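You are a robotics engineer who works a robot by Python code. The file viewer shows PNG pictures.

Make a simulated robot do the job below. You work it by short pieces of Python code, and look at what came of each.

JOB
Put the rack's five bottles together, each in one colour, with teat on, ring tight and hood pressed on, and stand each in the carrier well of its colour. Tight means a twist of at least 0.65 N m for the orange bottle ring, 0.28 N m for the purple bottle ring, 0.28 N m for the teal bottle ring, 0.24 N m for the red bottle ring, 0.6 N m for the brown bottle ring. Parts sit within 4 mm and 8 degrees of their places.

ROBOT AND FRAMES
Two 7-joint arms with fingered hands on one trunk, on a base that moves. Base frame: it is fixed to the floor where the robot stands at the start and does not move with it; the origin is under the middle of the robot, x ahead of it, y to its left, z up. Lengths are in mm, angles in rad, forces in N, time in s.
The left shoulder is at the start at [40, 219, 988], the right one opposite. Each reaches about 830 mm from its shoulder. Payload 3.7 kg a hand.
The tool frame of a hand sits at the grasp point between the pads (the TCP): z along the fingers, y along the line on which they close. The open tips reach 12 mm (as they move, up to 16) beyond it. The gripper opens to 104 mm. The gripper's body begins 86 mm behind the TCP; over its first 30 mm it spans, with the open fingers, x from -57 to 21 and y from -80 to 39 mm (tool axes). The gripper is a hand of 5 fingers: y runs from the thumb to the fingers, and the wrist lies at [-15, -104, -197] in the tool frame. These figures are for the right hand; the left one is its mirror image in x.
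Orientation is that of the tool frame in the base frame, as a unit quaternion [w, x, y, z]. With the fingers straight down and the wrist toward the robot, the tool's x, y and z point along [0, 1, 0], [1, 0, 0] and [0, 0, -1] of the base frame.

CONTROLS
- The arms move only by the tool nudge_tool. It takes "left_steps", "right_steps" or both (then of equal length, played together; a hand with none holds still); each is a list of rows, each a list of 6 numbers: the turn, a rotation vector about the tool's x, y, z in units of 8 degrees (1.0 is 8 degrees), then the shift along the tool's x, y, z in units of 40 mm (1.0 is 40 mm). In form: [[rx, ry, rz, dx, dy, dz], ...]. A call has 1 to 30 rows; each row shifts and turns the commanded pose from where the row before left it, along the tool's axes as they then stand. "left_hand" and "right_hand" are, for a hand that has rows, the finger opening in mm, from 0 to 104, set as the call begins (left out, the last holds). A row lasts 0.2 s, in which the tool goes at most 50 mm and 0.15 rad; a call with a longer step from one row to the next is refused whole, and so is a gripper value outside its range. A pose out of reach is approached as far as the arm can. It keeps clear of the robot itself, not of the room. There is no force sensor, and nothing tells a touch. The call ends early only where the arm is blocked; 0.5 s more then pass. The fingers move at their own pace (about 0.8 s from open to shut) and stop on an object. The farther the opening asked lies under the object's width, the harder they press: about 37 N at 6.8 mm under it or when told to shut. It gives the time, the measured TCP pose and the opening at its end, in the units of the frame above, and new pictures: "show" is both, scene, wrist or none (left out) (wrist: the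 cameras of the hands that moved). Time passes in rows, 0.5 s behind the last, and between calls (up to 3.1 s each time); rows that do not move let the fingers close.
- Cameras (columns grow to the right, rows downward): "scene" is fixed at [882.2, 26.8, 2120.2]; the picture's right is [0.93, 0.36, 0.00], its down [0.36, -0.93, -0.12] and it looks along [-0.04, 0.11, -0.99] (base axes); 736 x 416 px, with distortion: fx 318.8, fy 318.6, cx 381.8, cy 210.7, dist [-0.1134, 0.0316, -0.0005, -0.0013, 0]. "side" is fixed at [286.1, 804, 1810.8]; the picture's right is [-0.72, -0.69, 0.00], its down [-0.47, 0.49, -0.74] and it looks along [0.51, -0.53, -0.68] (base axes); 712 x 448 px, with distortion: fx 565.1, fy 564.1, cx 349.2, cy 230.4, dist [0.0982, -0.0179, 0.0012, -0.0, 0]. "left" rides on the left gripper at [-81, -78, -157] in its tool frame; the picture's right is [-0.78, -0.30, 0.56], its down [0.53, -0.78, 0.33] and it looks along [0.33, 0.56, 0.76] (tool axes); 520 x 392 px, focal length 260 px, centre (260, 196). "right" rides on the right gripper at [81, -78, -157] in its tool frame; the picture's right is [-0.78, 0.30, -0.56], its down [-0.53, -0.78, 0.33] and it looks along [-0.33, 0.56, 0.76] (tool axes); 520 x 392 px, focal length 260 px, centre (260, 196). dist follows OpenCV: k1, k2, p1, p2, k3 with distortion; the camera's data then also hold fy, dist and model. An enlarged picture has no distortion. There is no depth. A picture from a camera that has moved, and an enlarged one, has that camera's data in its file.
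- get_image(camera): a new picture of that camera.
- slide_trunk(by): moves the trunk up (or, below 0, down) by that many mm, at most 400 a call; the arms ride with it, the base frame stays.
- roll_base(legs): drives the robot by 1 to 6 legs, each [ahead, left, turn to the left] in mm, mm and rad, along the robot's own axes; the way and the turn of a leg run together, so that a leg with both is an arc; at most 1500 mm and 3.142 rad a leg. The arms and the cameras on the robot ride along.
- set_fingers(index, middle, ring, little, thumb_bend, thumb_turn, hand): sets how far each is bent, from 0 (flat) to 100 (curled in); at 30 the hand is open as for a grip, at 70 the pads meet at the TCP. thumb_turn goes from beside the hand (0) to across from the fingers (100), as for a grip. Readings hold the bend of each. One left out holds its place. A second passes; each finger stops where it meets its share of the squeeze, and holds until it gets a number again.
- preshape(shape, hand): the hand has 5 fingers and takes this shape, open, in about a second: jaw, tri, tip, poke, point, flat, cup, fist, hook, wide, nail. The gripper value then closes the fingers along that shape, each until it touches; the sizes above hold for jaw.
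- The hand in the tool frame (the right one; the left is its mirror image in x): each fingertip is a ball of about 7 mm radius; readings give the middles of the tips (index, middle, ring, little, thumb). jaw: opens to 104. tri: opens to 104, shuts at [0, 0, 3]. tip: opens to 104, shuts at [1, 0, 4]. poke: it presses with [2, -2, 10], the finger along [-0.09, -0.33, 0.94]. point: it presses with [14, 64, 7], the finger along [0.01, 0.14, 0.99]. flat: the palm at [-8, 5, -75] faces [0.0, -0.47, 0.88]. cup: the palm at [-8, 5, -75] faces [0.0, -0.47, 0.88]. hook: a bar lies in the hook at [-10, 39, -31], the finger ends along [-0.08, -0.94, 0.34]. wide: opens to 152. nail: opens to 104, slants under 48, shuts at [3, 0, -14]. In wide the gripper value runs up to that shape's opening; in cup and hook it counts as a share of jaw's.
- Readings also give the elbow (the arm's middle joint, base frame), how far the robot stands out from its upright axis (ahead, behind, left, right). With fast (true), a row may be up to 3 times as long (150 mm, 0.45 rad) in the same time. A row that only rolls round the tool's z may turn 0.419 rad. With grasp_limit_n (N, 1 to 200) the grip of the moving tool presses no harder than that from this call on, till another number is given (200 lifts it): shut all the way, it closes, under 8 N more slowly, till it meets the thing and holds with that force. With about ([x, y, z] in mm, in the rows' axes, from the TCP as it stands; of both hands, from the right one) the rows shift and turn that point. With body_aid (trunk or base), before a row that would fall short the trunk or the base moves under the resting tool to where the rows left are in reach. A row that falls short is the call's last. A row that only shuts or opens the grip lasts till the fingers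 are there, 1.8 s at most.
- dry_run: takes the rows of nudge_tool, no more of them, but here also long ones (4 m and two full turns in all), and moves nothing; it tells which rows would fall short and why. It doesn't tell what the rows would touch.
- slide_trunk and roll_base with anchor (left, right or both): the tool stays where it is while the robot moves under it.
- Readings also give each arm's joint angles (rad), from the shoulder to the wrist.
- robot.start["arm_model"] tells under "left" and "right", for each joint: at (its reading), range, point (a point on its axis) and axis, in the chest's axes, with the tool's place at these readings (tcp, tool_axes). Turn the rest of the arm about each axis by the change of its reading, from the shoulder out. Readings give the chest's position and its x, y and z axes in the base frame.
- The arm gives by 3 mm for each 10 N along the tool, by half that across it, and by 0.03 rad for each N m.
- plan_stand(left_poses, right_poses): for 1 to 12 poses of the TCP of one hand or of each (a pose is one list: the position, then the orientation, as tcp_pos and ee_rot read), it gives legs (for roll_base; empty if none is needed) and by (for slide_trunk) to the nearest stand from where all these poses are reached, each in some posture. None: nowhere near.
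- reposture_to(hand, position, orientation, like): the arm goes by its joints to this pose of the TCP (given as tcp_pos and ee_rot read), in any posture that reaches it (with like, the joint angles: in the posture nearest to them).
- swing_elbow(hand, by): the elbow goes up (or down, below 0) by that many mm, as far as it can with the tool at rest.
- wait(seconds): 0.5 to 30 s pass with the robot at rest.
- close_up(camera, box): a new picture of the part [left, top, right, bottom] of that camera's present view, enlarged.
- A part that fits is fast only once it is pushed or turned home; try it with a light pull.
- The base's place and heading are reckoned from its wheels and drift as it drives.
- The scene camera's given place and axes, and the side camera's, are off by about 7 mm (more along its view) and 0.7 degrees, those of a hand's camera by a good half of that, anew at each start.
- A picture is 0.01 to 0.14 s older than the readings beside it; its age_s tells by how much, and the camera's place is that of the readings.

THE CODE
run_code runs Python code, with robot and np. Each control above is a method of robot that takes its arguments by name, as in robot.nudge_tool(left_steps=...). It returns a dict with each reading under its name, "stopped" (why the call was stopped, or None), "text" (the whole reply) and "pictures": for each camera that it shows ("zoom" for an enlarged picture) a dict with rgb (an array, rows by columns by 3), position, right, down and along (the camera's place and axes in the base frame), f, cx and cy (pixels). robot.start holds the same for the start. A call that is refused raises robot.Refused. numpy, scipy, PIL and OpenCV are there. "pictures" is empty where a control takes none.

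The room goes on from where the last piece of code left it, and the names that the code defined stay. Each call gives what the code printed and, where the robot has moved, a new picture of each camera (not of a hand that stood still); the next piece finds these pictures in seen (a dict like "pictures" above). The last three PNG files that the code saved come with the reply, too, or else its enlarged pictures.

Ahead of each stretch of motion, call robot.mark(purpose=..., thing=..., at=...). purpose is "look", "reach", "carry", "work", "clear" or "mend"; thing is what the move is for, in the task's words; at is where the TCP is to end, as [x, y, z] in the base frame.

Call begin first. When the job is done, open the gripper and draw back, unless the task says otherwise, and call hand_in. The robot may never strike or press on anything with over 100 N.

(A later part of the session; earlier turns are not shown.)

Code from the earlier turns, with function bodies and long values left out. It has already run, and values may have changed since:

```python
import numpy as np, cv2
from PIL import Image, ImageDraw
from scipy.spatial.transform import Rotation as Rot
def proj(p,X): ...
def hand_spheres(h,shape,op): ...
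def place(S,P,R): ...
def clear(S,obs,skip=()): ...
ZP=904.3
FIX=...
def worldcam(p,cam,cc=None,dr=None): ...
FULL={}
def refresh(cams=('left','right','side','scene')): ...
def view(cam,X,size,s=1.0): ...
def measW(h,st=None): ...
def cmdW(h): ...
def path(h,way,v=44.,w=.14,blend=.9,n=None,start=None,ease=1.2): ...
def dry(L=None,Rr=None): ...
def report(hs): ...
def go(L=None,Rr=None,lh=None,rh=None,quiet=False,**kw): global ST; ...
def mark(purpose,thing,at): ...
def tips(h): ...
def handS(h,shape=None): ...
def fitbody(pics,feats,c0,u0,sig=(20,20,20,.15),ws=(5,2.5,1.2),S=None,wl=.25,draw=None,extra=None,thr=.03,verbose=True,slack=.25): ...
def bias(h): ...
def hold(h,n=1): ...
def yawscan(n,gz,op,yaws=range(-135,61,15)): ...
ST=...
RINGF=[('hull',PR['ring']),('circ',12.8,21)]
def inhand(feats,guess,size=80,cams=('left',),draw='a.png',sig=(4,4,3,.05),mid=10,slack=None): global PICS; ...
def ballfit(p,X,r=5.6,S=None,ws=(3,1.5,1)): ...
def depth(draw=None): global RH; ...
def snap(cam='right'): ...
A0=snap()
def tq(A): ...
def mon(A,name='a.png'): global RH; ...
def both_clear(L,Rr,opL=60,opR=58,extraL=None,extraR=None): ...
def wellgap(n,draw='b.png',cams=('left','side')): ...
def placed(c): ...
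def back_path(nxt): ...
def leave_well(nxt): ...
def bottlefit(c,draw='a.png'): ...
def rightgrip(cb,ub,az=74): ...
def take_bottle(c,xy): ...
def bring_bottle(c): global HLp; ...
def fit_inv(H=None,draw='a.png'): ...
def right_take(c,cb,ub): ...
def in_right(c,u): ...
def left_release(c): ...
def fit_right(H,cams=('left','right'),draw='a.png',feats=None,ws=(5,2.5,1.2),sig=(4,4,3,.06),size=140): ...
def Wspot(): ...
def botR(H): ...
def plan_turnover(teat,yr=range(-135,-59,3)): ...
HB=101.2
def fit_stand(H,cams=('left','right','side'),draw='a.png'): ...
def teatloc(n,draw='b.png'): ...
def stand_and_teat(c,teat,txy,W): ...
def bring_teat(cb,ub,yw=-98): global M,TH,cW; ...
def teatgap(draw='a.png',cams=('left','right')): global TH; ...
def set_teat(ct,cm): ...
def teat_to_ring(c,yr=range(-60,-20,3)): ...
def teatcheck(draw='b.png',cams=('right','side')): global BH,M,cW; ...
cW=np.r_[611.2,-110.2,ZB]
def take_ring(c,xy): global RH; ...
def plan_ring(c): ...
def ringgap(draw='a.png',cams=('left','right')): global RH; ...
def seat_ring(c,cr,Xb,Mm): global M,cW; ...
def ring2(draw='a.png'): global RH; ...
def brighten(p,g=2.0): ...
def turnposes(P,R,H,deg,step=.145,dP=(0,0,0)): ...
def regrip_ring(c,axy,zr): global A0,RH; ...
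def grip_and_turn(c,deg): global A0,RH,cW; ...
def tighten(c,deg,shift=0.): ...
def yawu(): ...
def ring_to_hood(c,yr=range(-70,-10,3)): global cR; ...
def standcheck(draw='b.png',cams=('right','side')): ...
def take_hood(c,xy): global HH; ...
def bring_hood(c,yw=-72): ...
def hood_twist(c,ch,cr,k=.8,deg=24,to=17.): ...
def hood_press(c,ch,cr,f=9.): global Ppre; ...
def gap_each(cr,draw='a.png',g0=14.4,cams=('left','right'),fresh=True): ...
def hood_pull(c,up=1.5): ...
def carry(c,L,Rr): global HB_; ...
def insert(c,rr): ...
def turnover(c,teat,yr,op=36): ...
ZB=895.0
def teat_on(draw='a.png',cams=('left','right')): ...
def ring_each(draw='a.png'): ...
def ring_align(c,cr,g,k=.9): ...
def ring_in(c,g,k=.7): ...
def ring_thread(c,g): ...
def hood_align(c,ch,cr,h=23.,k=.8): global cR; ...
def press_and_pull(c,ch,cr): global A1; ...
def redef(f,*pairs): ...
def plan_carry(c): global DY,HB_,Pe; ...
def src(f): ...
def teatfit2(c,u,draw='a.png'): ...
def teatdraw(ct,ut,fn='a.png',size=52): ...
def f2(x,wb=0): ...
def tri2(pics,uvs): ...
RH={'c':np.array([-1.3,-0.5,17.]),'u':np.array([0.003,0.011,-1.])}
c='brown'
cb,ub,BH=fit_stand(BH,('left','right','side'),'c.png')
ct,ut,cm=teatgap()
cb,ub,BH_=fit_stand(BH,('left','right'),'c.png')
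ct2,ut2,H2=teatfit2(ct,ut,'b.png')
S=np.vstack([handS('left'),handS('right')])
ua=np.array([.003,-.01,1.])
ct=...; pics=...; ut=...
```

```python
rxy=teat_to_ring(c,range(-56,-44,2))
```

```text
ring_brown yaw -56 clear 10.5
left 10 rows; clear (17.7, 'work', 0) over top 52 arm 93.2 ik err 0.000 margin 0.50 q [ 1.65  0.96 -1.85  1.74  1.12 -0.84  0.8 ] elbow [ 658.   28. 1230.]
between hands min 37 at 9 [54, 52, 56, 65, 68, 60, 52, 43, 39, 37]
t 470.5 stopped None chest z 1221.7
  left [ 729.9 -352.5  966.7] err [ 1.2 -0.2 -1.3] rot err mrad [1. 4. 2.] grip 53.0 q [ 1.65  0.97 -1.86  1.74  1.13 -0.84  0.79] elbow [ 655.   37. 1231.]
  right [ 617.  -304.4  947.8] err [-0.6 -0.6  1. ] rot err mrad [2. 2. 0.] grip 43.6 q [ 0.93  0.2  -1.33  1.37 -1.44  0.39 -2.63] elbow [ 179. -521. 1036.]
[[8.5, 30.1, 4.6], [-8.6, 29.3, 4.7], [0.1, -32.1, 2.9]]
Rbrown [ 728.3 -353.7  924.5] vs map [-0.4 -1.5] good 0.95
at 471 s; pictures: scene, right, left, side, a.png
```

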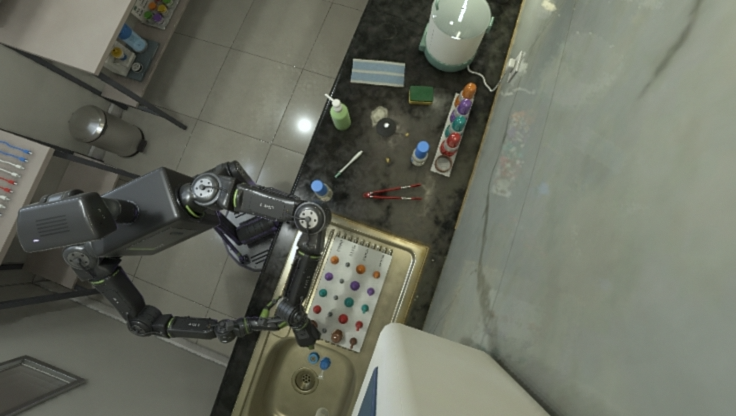

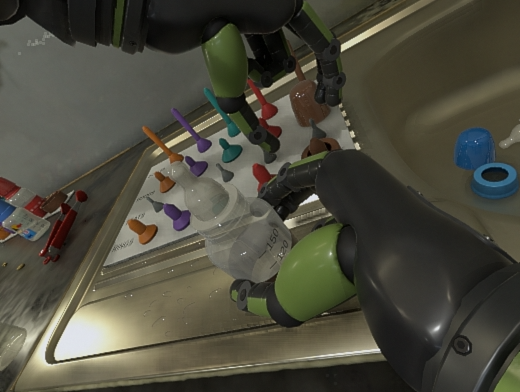

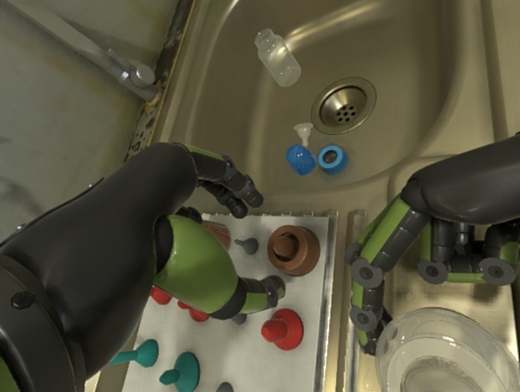

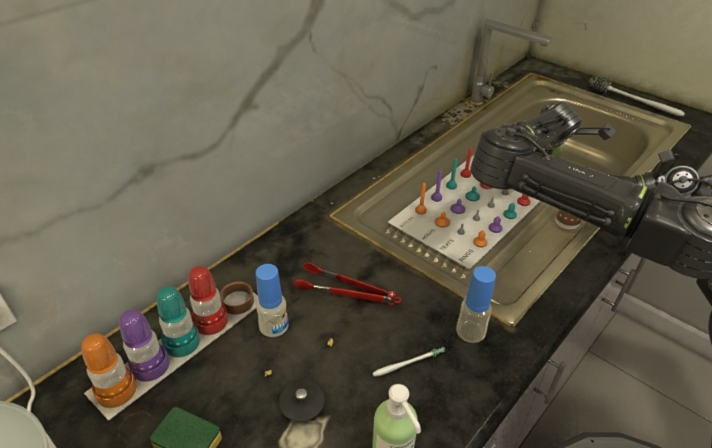

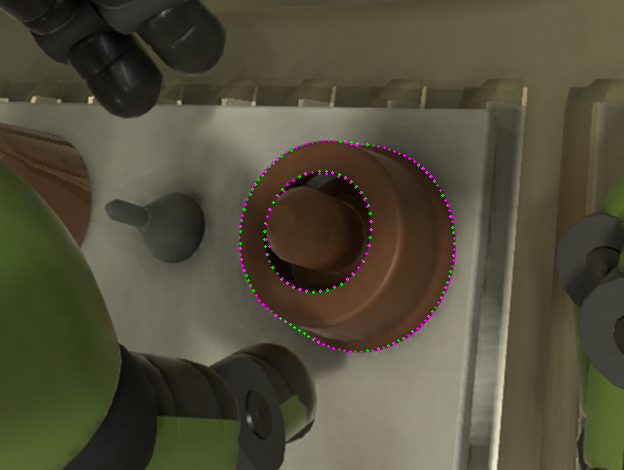

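```python
p,r=cmdW('left'); G=np.r_[rxy,ZP+16]; L=path('left',[(G+[0,0,26],r,18),(G,r,12)])
S=hand_spheres('left','tri',53); cw_=min(clear(place(S,*q),{'work':FIX['work']})[0] for q in L); print('to bottle',cw_); bc=both_clear(L,None,53,48); print(bc)
SR=handS('right'); SL=place(S,G,r); dd=(np.linalg.norm(SL[:,None,:3]-SR[None,:,:3],axis=2)-SL[:,None,3]-SR[None,:,3]).min(); print(dd)
assert cw_>10 and dd>12
take_ring(c,rxy); L=plan_ring(c); print([np.round(p[0]).tolist() for p in L])
```

```text
to bottle 22.9
between hands min 24 at 4 [34, 31, 30, 26, 24]
None
26.451142525195387
left 5 rows; clear (10.5, 'rpeg_brown', 4) over top 4 arm 52.3 ik err 0.001 margin 0.68 q [ 1.56  0.93 -1.88  1.7   1.01 -0.75  0.87] elbow [ 659.   19. 1211.]
between hands min 24 at 4 [34, 30, 29, 25, 24]
t 471.8 stopped None chest z 1222.3
  left [ 728.6 -353.4  920.4] err [1.2 0.2 0. ] rot err mrad [1. 4. 2.] grip 53.0 q [ 1.55  0.94 -1.87  1.7   1.02 -0.76  0.86] elbow [ 656.   28. 1212.]
473.3 35.2 [[-8.9, 24.3, 4.0], [9.0, 25.3, 4.3], [-0.1, -26.2, 2.7]]
fit [ 726.4 -353.6  905. ] axis [0.013, -0.006, 1.0] sd [0.4 0.3 0.4] [0.6 0.6] feat(pic,j,n,good,bias) [(0, 0, 100, 97, 0.1), (0, 1, 44, 34, -0.11)]
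in hand [-2.3 -1.2 16.3] [ 0.004  0.009 -1.   ]
left 12 rows; clear (5.5, 'work', 11) over top 69 arm 102.2 ik err 0.001 margin 0.23 q [ 1.75  0.79 -1.79  2.19  1.06 -1.76  2.08] elbow [ 659.  -28. 1260.]
between hands min 26 at 0 [26, 31, 34, 36, 38, 49, 60, 73, 78, 78, 75, 65]
ring clear [-4, 2, 8, 30, 53, 54, 40, 20, 15, 15, 10, 2, 2, 2, 1]
dry: every row is in reach
[[727.0, -354.0, 924.0], [727.0, -354.0, 938.0], [727.0, -353.0, 962.0], [721.0, -350.0, 985.0], [713.0, -346.0, 1008.0], [704.0, -342.0, 1031.0], [686.0, -334.0, 1047.0], [666.0, -324.0, 1061.0], [646.0, -314.0, 1068.0], [627.0, -305.0, 1068.0], [618.0, -301.0, 1062.0], [618.0, -300.0, 1050.0], [618.0, -300.0, 1039.0], [618.0, -300.0, 1027.0], [618.0, -300.0, 1023.0]]
at 473 s; pictures: scene, left, side, a.png
```

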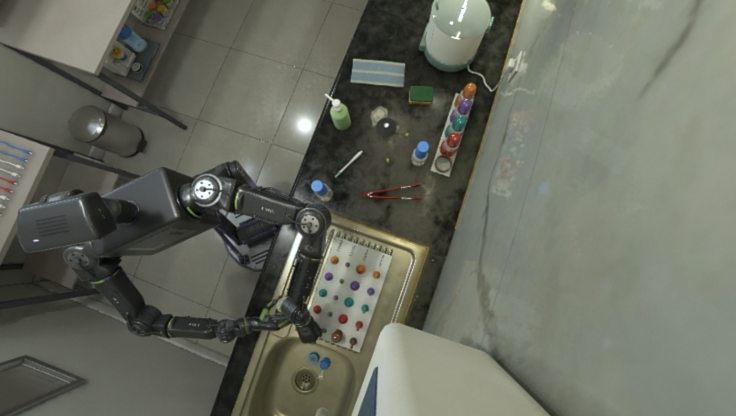

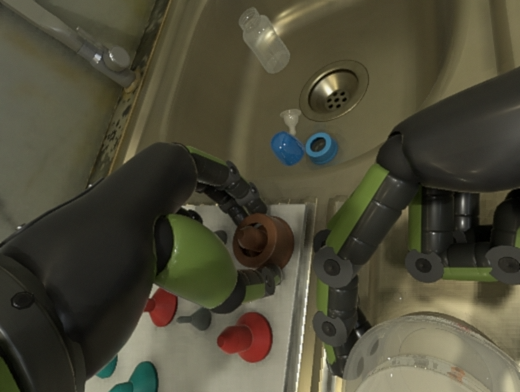

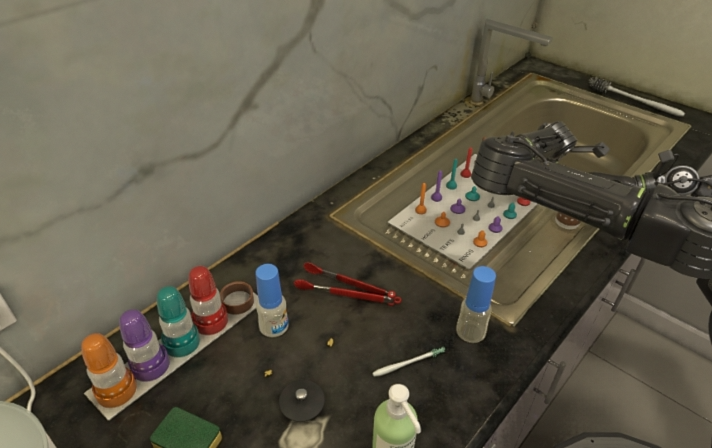

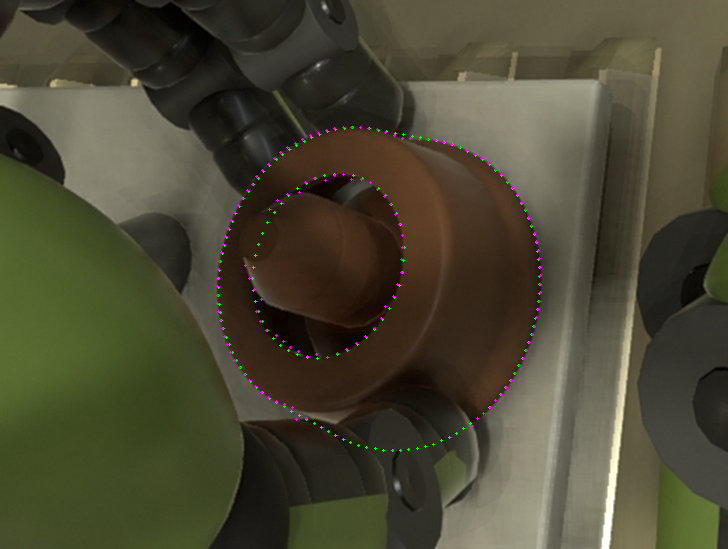

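```python
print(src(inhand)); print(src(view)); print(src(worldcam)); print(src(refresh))
P,R=measW('left')
for i in range(3):
    refresh(['left']); p=view('left',P+R@RH['c'],70,1.4); F=worldcam(FULL['left'],'left'); print((R.T@(p['position']-P)).round(2),(R.T@(F['position']-P)).round(2),(R.T@F['along']).round(4),(R.T@F['right']).round(4))
```

```text
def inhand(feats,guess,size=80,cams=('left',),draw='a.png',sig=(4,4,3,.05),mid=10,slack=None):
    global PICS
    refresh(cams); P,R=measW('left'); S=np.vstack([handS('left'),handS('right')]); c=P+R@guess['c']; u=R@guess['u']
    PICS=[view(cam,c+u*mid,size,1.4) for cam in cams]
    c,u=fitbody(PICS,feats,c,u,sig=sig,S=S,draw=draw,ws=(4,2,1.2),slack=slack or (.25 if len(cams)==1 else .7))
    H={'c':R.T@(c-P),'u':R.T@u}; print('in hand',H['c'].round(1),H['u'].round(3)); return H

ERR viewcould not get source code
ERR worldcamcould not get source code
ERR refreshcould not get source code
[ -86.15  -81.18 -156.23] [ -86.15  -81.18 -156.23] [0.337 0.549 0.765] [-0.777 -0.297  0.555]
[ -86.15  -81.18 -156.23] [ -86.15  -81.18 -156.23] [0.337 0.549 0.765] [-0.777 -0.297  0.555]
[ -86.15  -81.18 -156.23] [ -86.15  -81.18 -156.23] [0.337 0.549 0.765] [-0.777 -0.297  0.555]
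at 473 s; pictures: 1680_zoom.png, 1682_zoom.png, 1684_zoom.png
```

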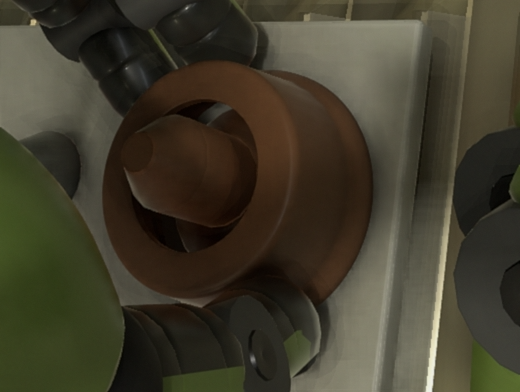

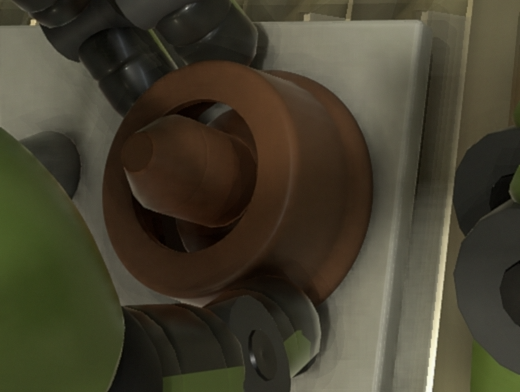

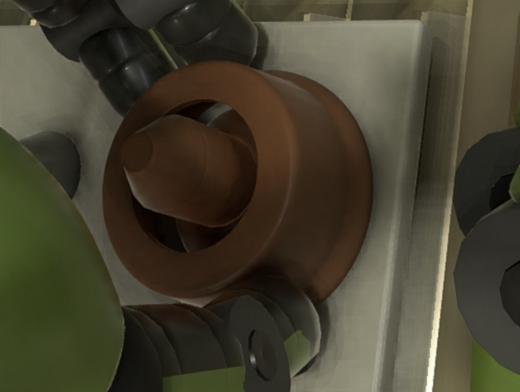

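```python
def camnoise():
    """reported left-camera place minus its nominal place on the tool, tool axes"""
    P0=np.array(ST['left_tcp_pos']); q=ST['left_ee_rot']; R0=Rot.from_quat([q[1],q[2],q[3],q[0]]).as_matrix()
    return R0.T@(np.array(FULL['left']['position'])-P0)-np.array([-81,-78,-157.])
print(camnoise(), RH['c']-camnoise())
```

```text
[-2.024 -0.403 -0.891] [-0.268 -0.774 17.142]
at 473 s; pictures: none, as the robot has not moved
```

```python
RH={'c':np.array([0.3,-0.6,17.1]),'u':np.array([0.004,0.009,-1.])}; RH0=dict(RH)
L=plan_ring(c)
mark('carry',c+' ring',L[-1][0]); go(L); cr,ur,g=ring_each(); print(camnoise())
```

```text
left 12 rows; clear (6.0, 'work', 9) over top 68 arm 101.9 ik err 0.001 margin 0.23 q [ 1.75  0.78 -1.79  2.18  1.06 -1.77  2.08] elbow [ 659.  -30. 1261.]
between hands min 26 at 0 [26, 31, 34, 36, 38, 49, 59, 72, 78, 77, 74, 64]
ring clear [-3, 5, 8, 28, 51, 55, 41, 21, 14, 14, 10, 3, 2, 2, 1]
dry: every row is in reach
t 476.7 stopped None chest z 1223.5
  left [ 617.2 -302.8 1023. ] err [-0.   0.2 -0.8] rot err mrad [-4.  4.  2.] grip 35.7 q [ 1.76  0.79 -1.79  2.18  1.06 -1.76  2.08] elbow [ 657.  -16. 1262.]
fit [ 616.6 -303.4 1007.3] axis [-0.004, 0.003, 1.0] sd [0.5 0.5 0.5] [0.4 0.5] feat(pic,j,n,good,bias) [(0, 0, 99, 97, 0.1), (0, 1, 48, 30, -0.02), (1, 0, 88, 78, -0.03)]
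in hand [-0.6 -0.6 15.7] [ 0.003  0.001 -1.   ] ball [ 617.1 -302.9 1029.8] [34, 35] ring - ball [ -0.5  -0.4 -22.6]
ring - ball, picture by picture [  0.53   0.42 -23.69]
[-0.783  0.157 -1.458]
at 477 s; pictures: scene, left, side, a.png
```

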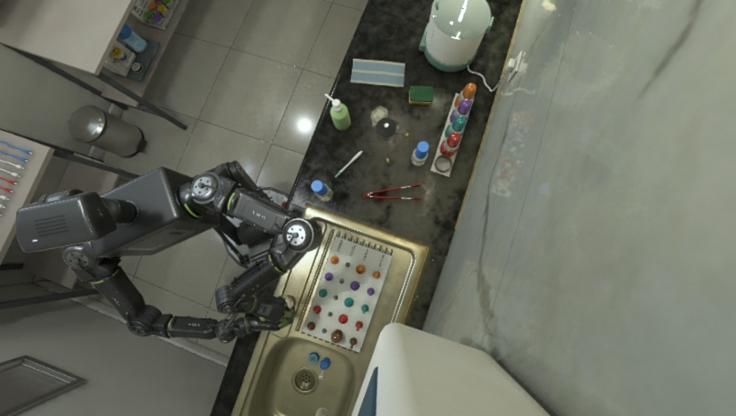

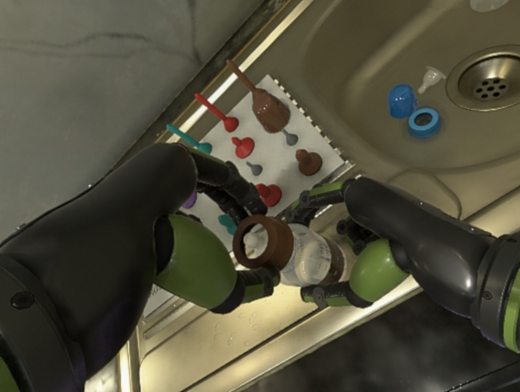

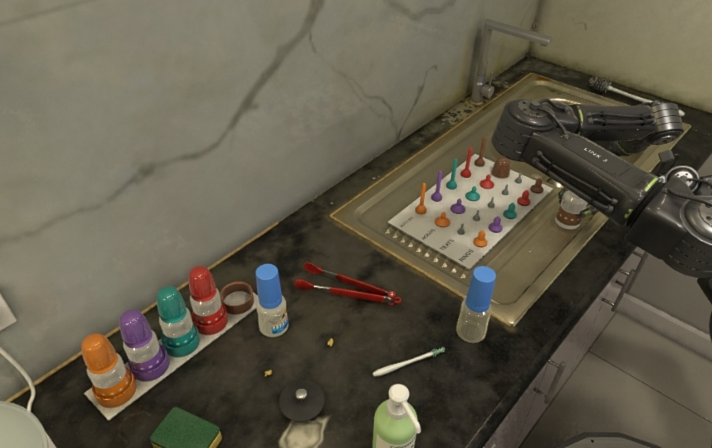

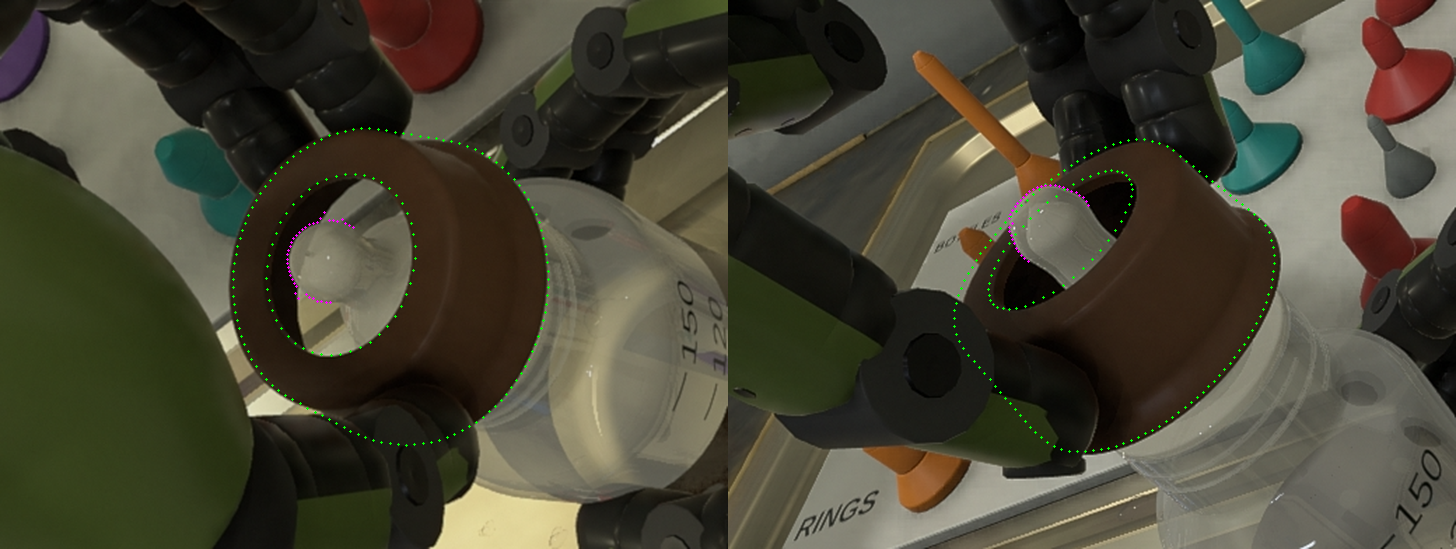

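```python
cr,ur,g=ring_align(c,cr,g-np.array([-.1,.3,0]))
```

```text
t 477.7 stopped None chest z 1221.9
  left [ 615.6 -303.7 1019.6] err [-1.1 -0.5  1.2] rot err mrad [-3. -2. -2.] grip 35.2 q [ 1.77  0.78 -1.82  2.18  1.06 -1.74  2.09] elbow [ 657.  -20. 1263.]
fit [ 615.6 -303.3 1001.5] axis [-0.014, -0.001, 1.0] sd [0.5 0.5 0.4] [0.4 0.5] feat(pic,j,n,good,bias) [(0, 0, 100, 93, 0.05), (0, 1, 48, 30, -0.01), (1, 0, 83, 79, -0.03)]
in hand [ 0.3 -0.1 18.1] [ 0.003 -0.007 -1.   ] ball [ 617.2 -302.6 1029.8] [38, 33] ring - ball [ -1.6  -0.7 -28.2]
ring - ball, picture by picture [ -0.23   0.47 -29.73]
at 478 s; pictures: scene, left, side, a.png
```

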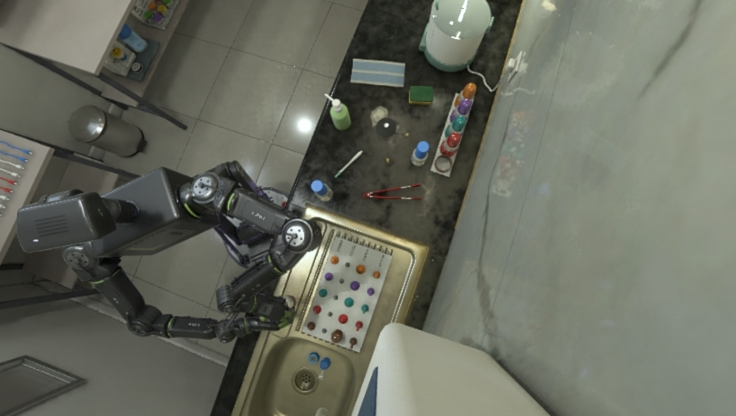

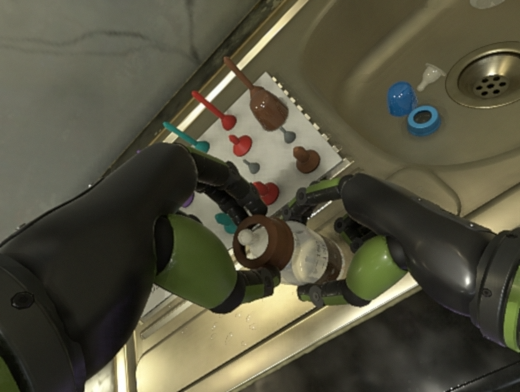

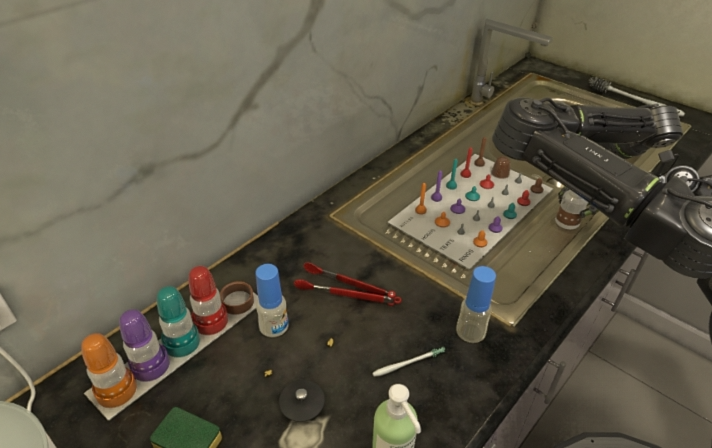

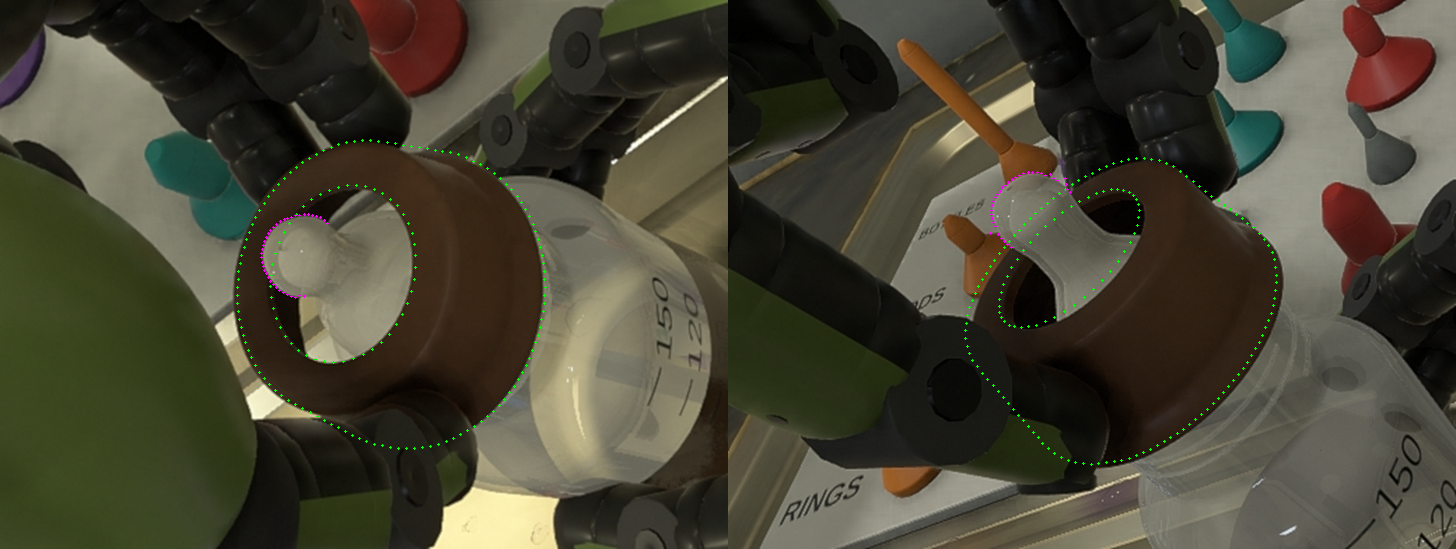

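```python
RH=dict(RH0)
cr,ur,g=ring_in(c,g-np.array([-.1,.3,0]),k=.8)
```

```text
t 479.2 stopped None chest z 1222.4
  left [ 617.9 -302.7 1015.1] err [0.9 0.5 1.5] rot err mrad [0. 4. 0.] grip 35.2 q [ 1.82  0.66 -1.9   2.07  1.23 -1.81  2.39] elbow [ 648.  -57. 1283.]
  right [ 616.9 -304.5  947.7] err [-0.7 -0.7  0.9] rot err mrad [2. 2. 0.] grip 43.3 q [ 0.93  0.2  -1.33  1.37 -1.44  0.39 -2.64] elbow [ 184. -526. 1039.]
fit [ 615.9 -304.2  996.8] axis [-0.009, -0.015, 1.0] sd [0.5 0.5 0.5] [0.5 0.5] feat(pic,j,n,good,bias) [(0, 0, 97, 94, 0.02), (0, 1, 42, 34, -0.05), (1, 0, 76, 71, -0.01)]
in hand [-1.1 -2.3 18.3] [-0.004 -0.011 -1.   ] ball [ 616.2 -304.3 1030.6] [34, 33] ring - ball [ -0.3   0.1 -33.9]
ring - ball, picture by picture [  0.04   0.49 -34.26]
at 479 s; pictures: scene, left, side, a.png
```

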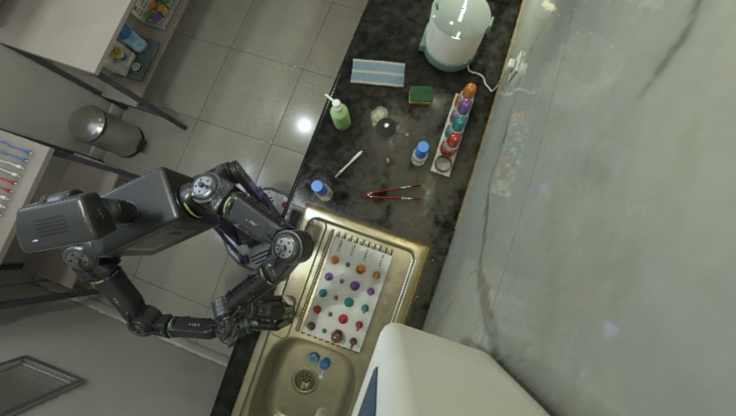

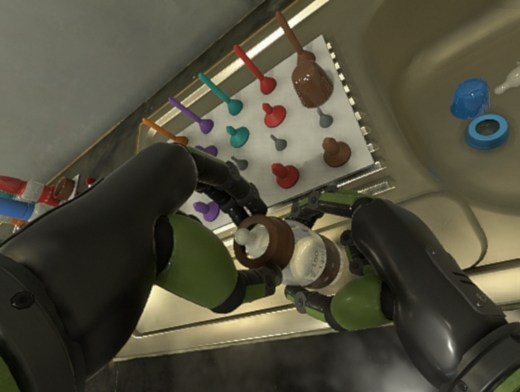

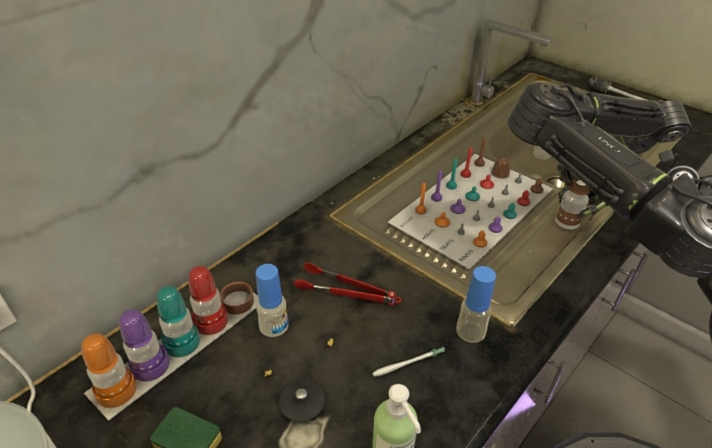

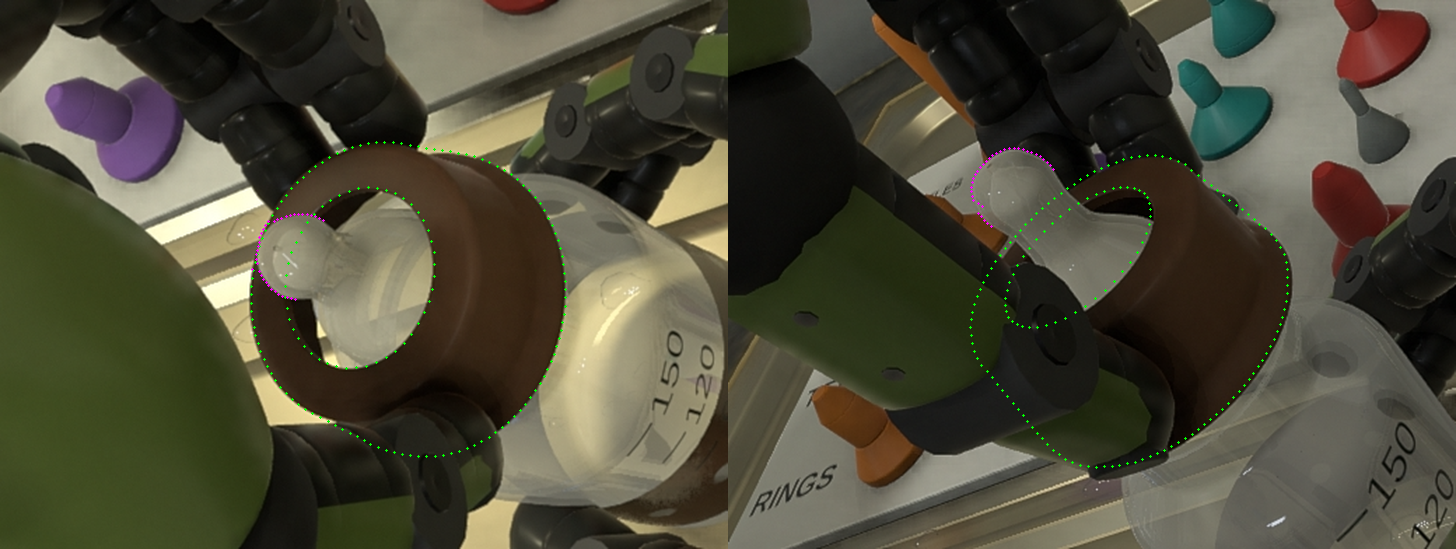

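```python
print(RH['c']-camnoise())
RH=dict(RH0)
d1=ring_thread(c,g); print(camnoise())
```

```text
[-1.017 -1.16  17.092]
t 480.1 stopped None chest z 1222.9
  left [ 615.3 -302.3 1003.9] err [-1.7  0.9  3.5] rot err mrad [-1.  2. -1.] grip 36.2 q [ 1.81  0.65 -1.93  2.07  1.21 -1.79  2.41] elbow [ 650.  -57. 1278.]
tip over ring base 44.58 miss 0.2 n 29 ring [ 615.7 -303.6  986.9] [-0.001  0.     1.   ] in hand [-1.5  0.  17. ]
dry: every row is in reach
274
t 485.5 stopped None chest z 1223.4
  left [ 615.2 -303.2 1001.2] err [-0.1 -1.4  1.8] rot err mrad [-4.  2. -1.] grip 35.0 q [ 1.76  0.48 -1.94  1.45  1.97 -1.93 -2.84] elbow [ 635. -114. 1272.]
  right [ 616.5 -304.2  947.6] err [-1.1 -0.4  0.8] rot err mrad [2. 2. 0.] grip 42.8 q [ 0.93  0.2  -1.33  1.37 -1.44  0.39 -2.63] elbow [ 180. -523. 1038.]
tip over ring base 47.49 miss 0.2 n 37 ring [ 616.6 -303.   984.9] [-0.001  0.001  1.   ] in hand [-1.6 -0.1 16.3]
[[-8.6, 22.2, 3.9], [8.4, 23.4, 2.2], [0.1, -27.3, 2.7]] [[10.3, 29.0, 4.8], [-8.4, 30.6, 3.3], [0.2, -32.7, 2.3]]
[-1.164  1.764 -0.293]
at 485 s; pictures: scene, left, side, a.png
```

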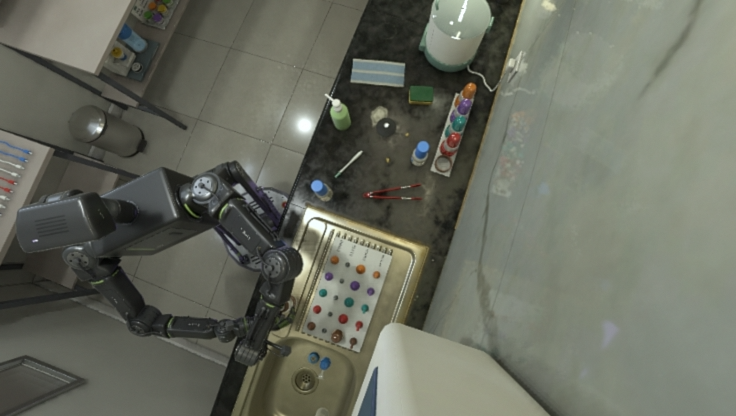

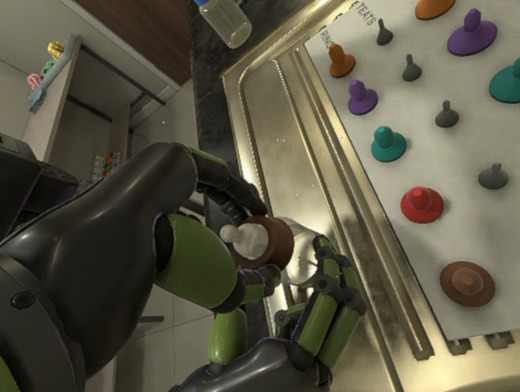

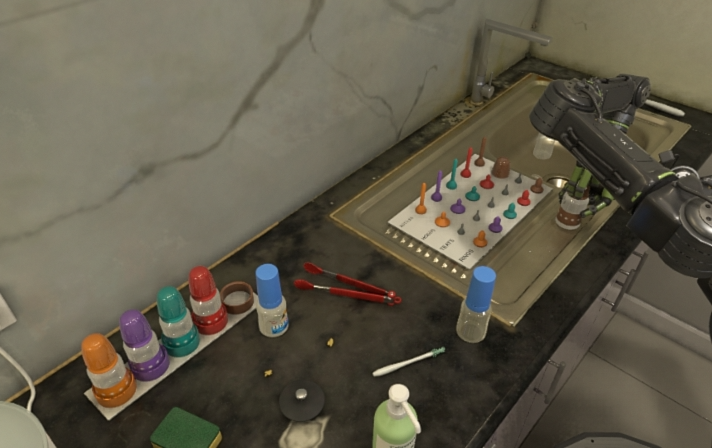

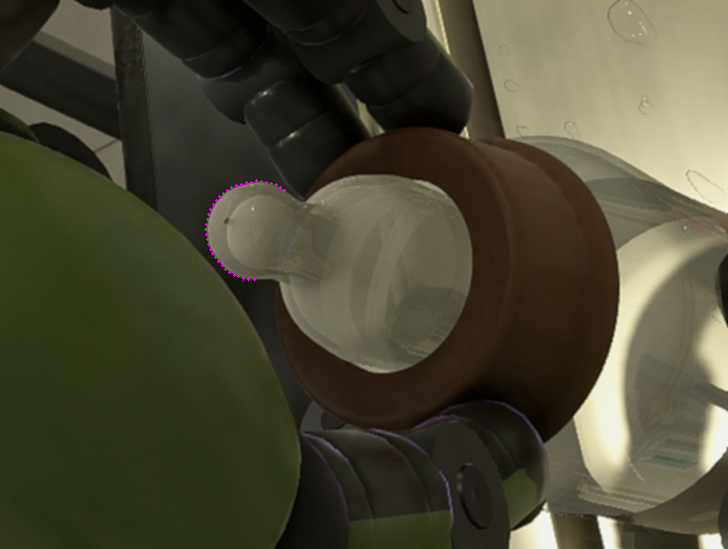

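```python
regrip_ring(c,np.array([616.3,-303.2]),984.3); print(camnoise(),RH['c']-camnoise())
```

```text
left 16 rows; clear (3.8, 'work', 12) over top 82 arm 125.3 ik err 0.001 margin 0.08 q [ 1.95  0.59 -2.12  2.06  1.28 -1.64  2.47] elbow [ 641.  -79. 1315.]
between hands min 10 at 9 [15, 14, 14, 12, 14, 18, 19, 17, 17, 10, 10, 10]
dry: every row is in reach
t 490.5 stopped None chest z 1221.2
  left [ 618.3 -302.3 1000.5] err [0.6 1.6 1.7] rot err mrad [ 0. -3. -1.] grip 58.7 q [ 1.85  0.65 -1.97  2.07  1.22 -1.75  2.42] elbow [ 649.  -59. 1288.]
fit [ 616.6 -303.8  984.4] axis [-0.002, 0.001, 1.0] sd [0.3 0.3 0.4] [0.5 0.4] feat(pic,j,n,good,bias) [(0, 0, 105, 101, 0.02), (0, 1, 34, 30, -0.01)]
in hand [-1.1 -2.  16.1] [ 0.001  0.001 -1.   ]
[-0.952  1.703 -0.587] [-0.159 -3.72  16.643]
at 490 s; pictures: scene, left, side, a.png
```

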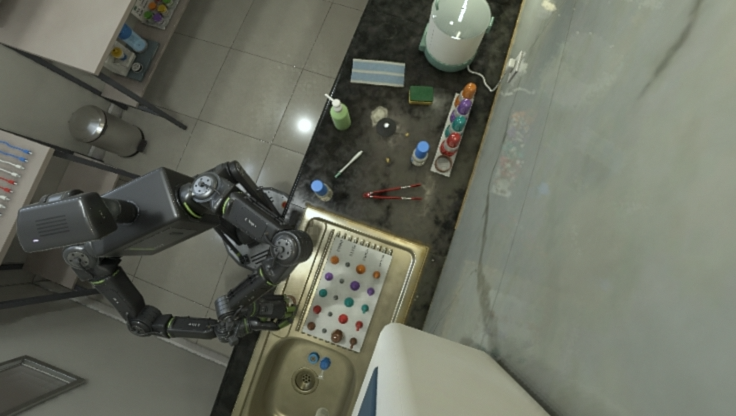

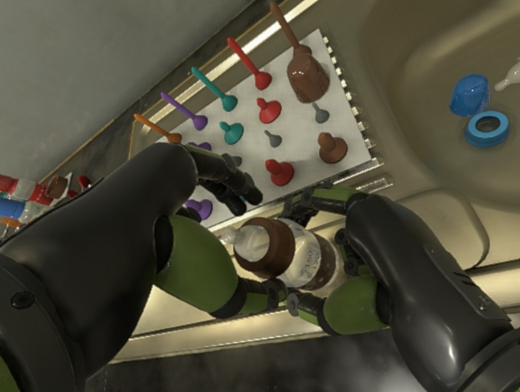

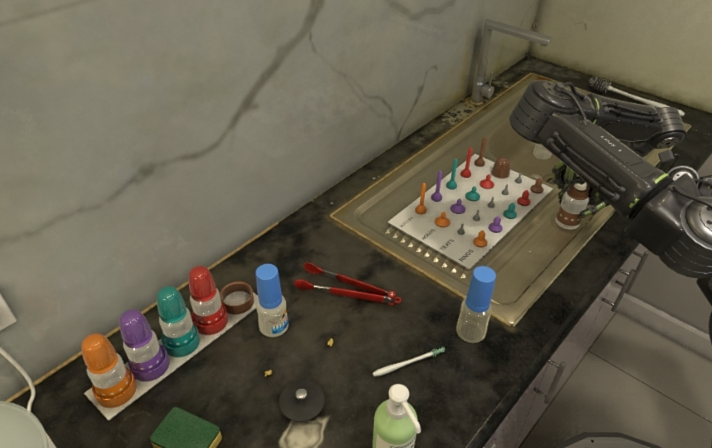

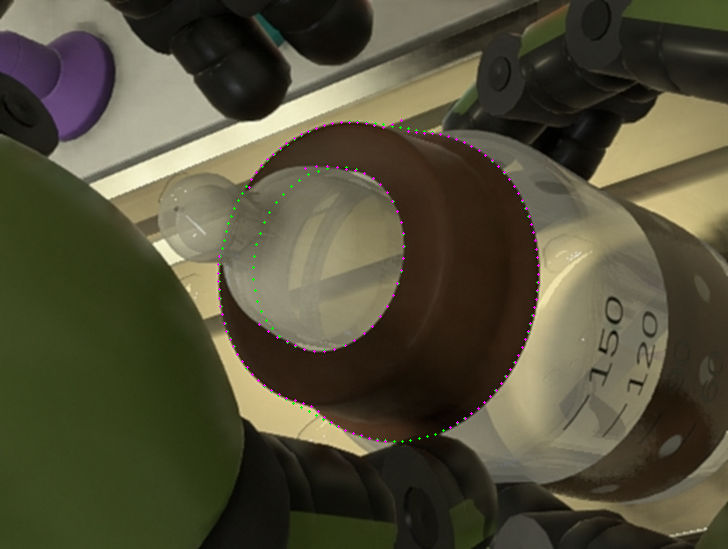

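```python
def ringH(draw='a.png',guess=None):
    global RH
    H=inhand(RINGF,guess or {'c':RH['c'],'u':np.array([0,0,-1.])},sig=(3,3,1,.015),draw=draw); n=camnoise()
    RH={'c':H['c']-n,'u':H['u']}; print('corrected',RH['c'].round(1)); return RH
def firmgrip(c,Hc,tgt=(1.0,-1.0,15.)):
    global A0,cW
    P,R=cmdW('left'); P2=P+R@((Hc-np.array(tgt))*.9)
    mark('work',c+' ring',P2); go([(P2,R)]*4,hold('right',4),lh=0,grasp_limit_n=200,quiet=True); report(['left','right'])
    ringH(guess={'c':np.array(tgt),'u':np.array([0,0,-1.])}); A0=snap(); P,R=measW('left'); cW=np.r_[(P+R@RH['c'])[:2],ZB]
    print(tips('left')[[0,1,4]].tolist(),tips('right')[[0,1,4]].tolist())
firmgrip(c,RH['c']-camnoise())
```

```text
t 491.7 stopped None chest z 1221.2
  left [ 616.9 -305.7  999. ] err [ 1.3 -0.2  1.7] rot err mrad [ 2. -1. -1.] grip 37.2 q [ 1.84  0.64 -1.97  2.07  1.22 -1.75  2.43] elbow [ 649.  -60. 1284.]
  right [ 616.6 -305.3  947.8] err [-1.  -1.5  1. ] rot err mrad [-1.  1.  1.] grip 39.6 q [ 0.93  0.2  -1.33  1.37 -1.44  0.39 -2.63] elbow [ 184. -525. 1038.]
fit [ 617.1 -305.4  984. ] axis [0.0, -0.007, 1.0] sd [0.3 0.4 0.4] [0.5 0.5] feat(pic,j,n,good,bias) [(0, 0, 94, 86, 0.01), (0, 1, 33, 31, -0.0)]
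in hand [ 0.2  0.3 15. ] [-0.006 -0.    -1.   ]
corrected [-0.6 -0.8 14. ]
[[-9.3, 24.4, 2.8], [8.8, 25.5, 4.0], [0.1, -27.0, 3.6]] [[7.9, 30.5, 3.4], [-8.4, 30.6, 3.3], [1.7, -32.4, 2.6]]
at 492 s; pictures: scene, right, left, side, a.png
```

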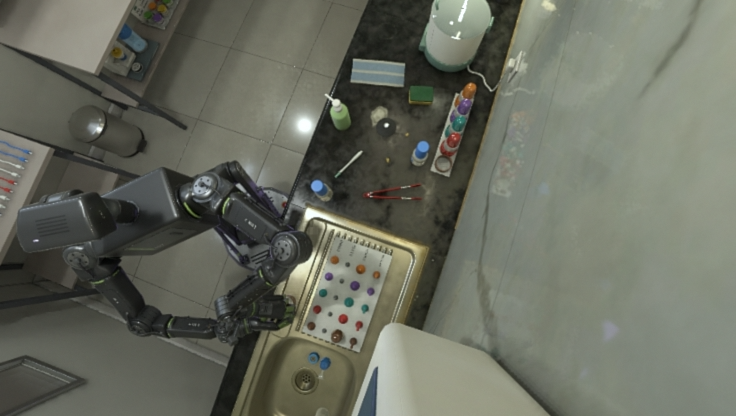

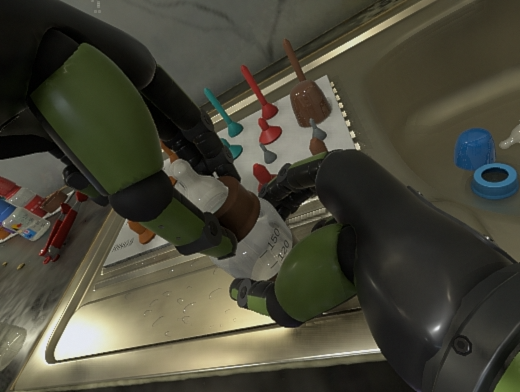

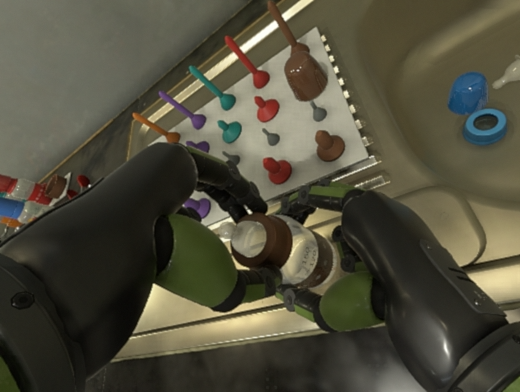

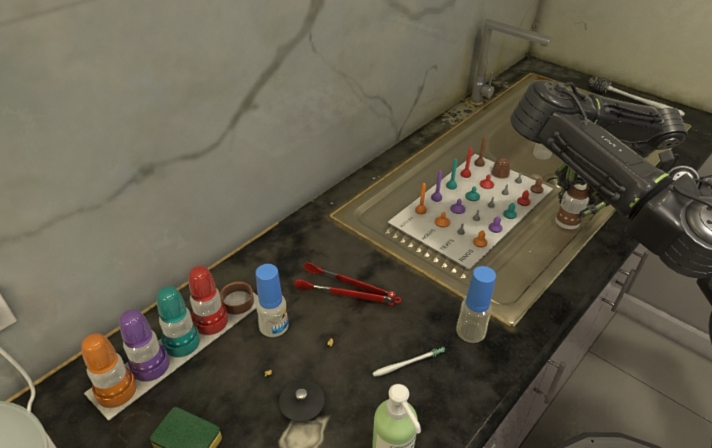

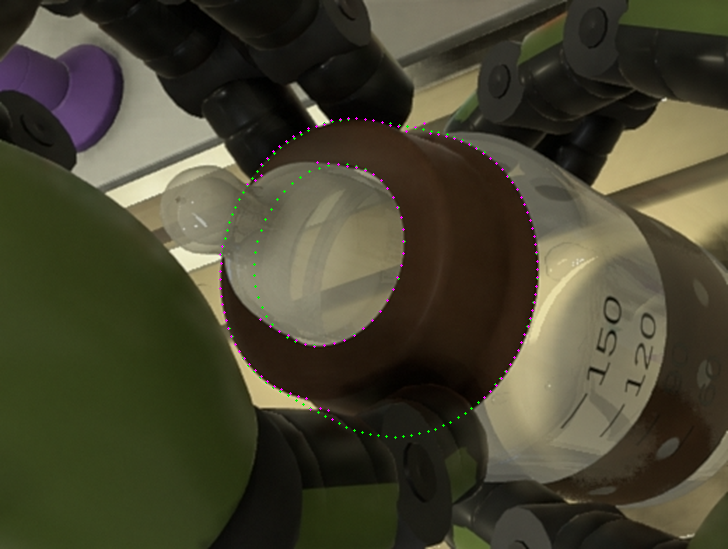

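```python
RH={'c':np.array([0.5,-0.8,14.5]),'u':np.array([0,0,-1.])}
P,R=cmdW('left'); deg=165
Lb=hold('left',2)+turnposes(P,R,RH,deg,.2,(0.3,0.5,-deg/360*4.2)); assert dry(Lb)
mark('work',c+' ring',Lb[-1][0]); go(Lb,quiet=True,fast=True); report(['left','right']); depth(); x=mon(A0); print(camnoise())
```

```text
dry: every row is in reach
t 495.9 stopped None chest z 1221.4
  left [ 616.5 -304.   997.6] err [2.4 0.7 2.2] rot err mrad [-8. -2.  8.] grip 29.0 q [ 1.74  0.94 -1.89  1.63  2.3  -1.18 -1.37] elbow [ 657.   28. 1252.]
  right [ 616.7 -304.6  947.6] err [-0.9 -0.8  0.8] rot err mrad [-1.  1. -8.] grip 38.5 q [ 0.93  0.2  -1.34  1.38 -1.46  0.38 -2.61] elbow [ 182. -524. 1040.]
tip over ring base 49.26 miss 0.1 n 37 ring [ 615.5 -300.7  983.3] [-0.003 -0.004  1.   ] in hand [-3.4 -0.8 14.3]
twist 0.24 right gives [ 1.5 -1.  -7.3] [ 0.4  0.4 -0.1] ring [ 615.7 -301.1  983. ] [-0.004 -0.007  1.   ] in hand [-3.  -0.8 14.6]
  L [[-8.2, 22.8, 4.2], [9.4, 23.1, 3.0], [-5.3, -26.1, 3.3]] R [[8.3, 28.8, 4.3], [-8.4, 30.6, 3.3], [-0.6, -31.9, 3.0]]
[-0.568  1.387 -0.24 ]
at 496 s; pictures: scene, left, side, a.png
```

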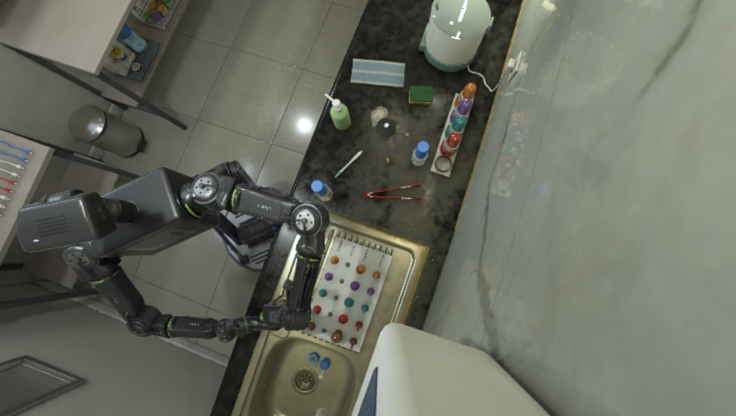

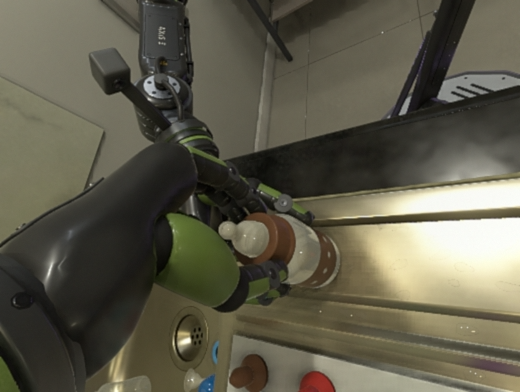

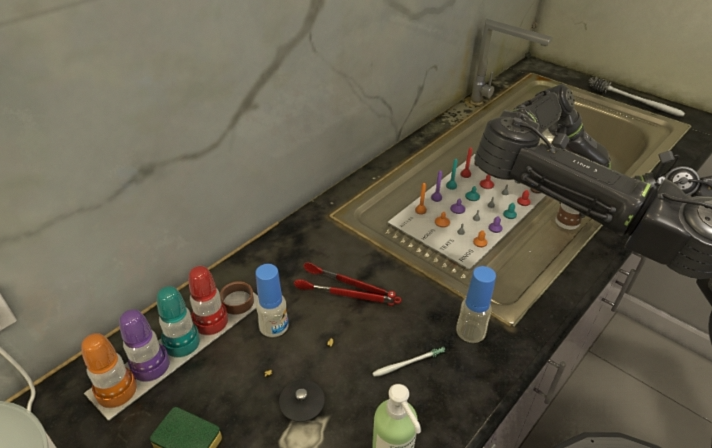

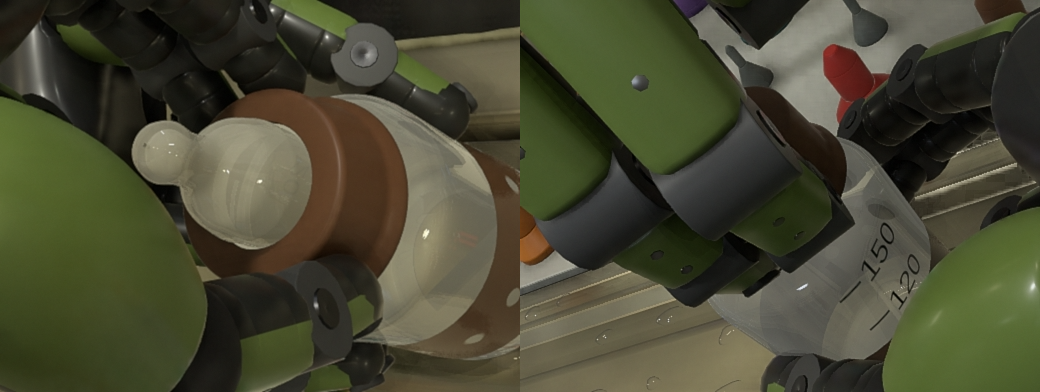

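```python
RH['c']=RH['c']-camnoise()
x=tighten(c,10,-2.0); print(RH['c']-camnoise())
```

```text
t 496.8 stopped None chest z 1221.4
  left [ 614.2 -303.8  996.6] err [ 1.6 -1.1  1.2] rot err mrad [-7.  5. 10.] grip 27.9 q [ 1.7   0.89 -1.85  1.56  2.32 -1.3  -1.52] elbow [ 656.   13. 1246.]
  right [ 615.7 -303.9  947.2] err [-1.9 -0.1  0.4] rot err mrad [  2.  -3. -13.] grip 37.9 q [ 0.93  0.2  -1.35  1.38 -1.47  0.36 -2.59] elbow [ 182. -524. 1036.]
twist 0.44 right gives [  2.4  -2.2 -13.3] [ 0.6  0.6 -0.3] ring [ 615.  -301.8  981.7] [ 0.002 -0.004  1.   ] in hand [-1.7 -1.5 14.9]
  L [[-8.2, 22.8, 4.2], [9.4, 23.1, 3.0], [-5.3, -26.1, 3.3]] R [[7.4, 28.6, 3.9], [-9.5, 29.1, 2.7], [0.7, -32.7, 2.9]]
[-1.183 -1.741 15.288]
at 497 s; pictures: scene, left, side, a.png
```

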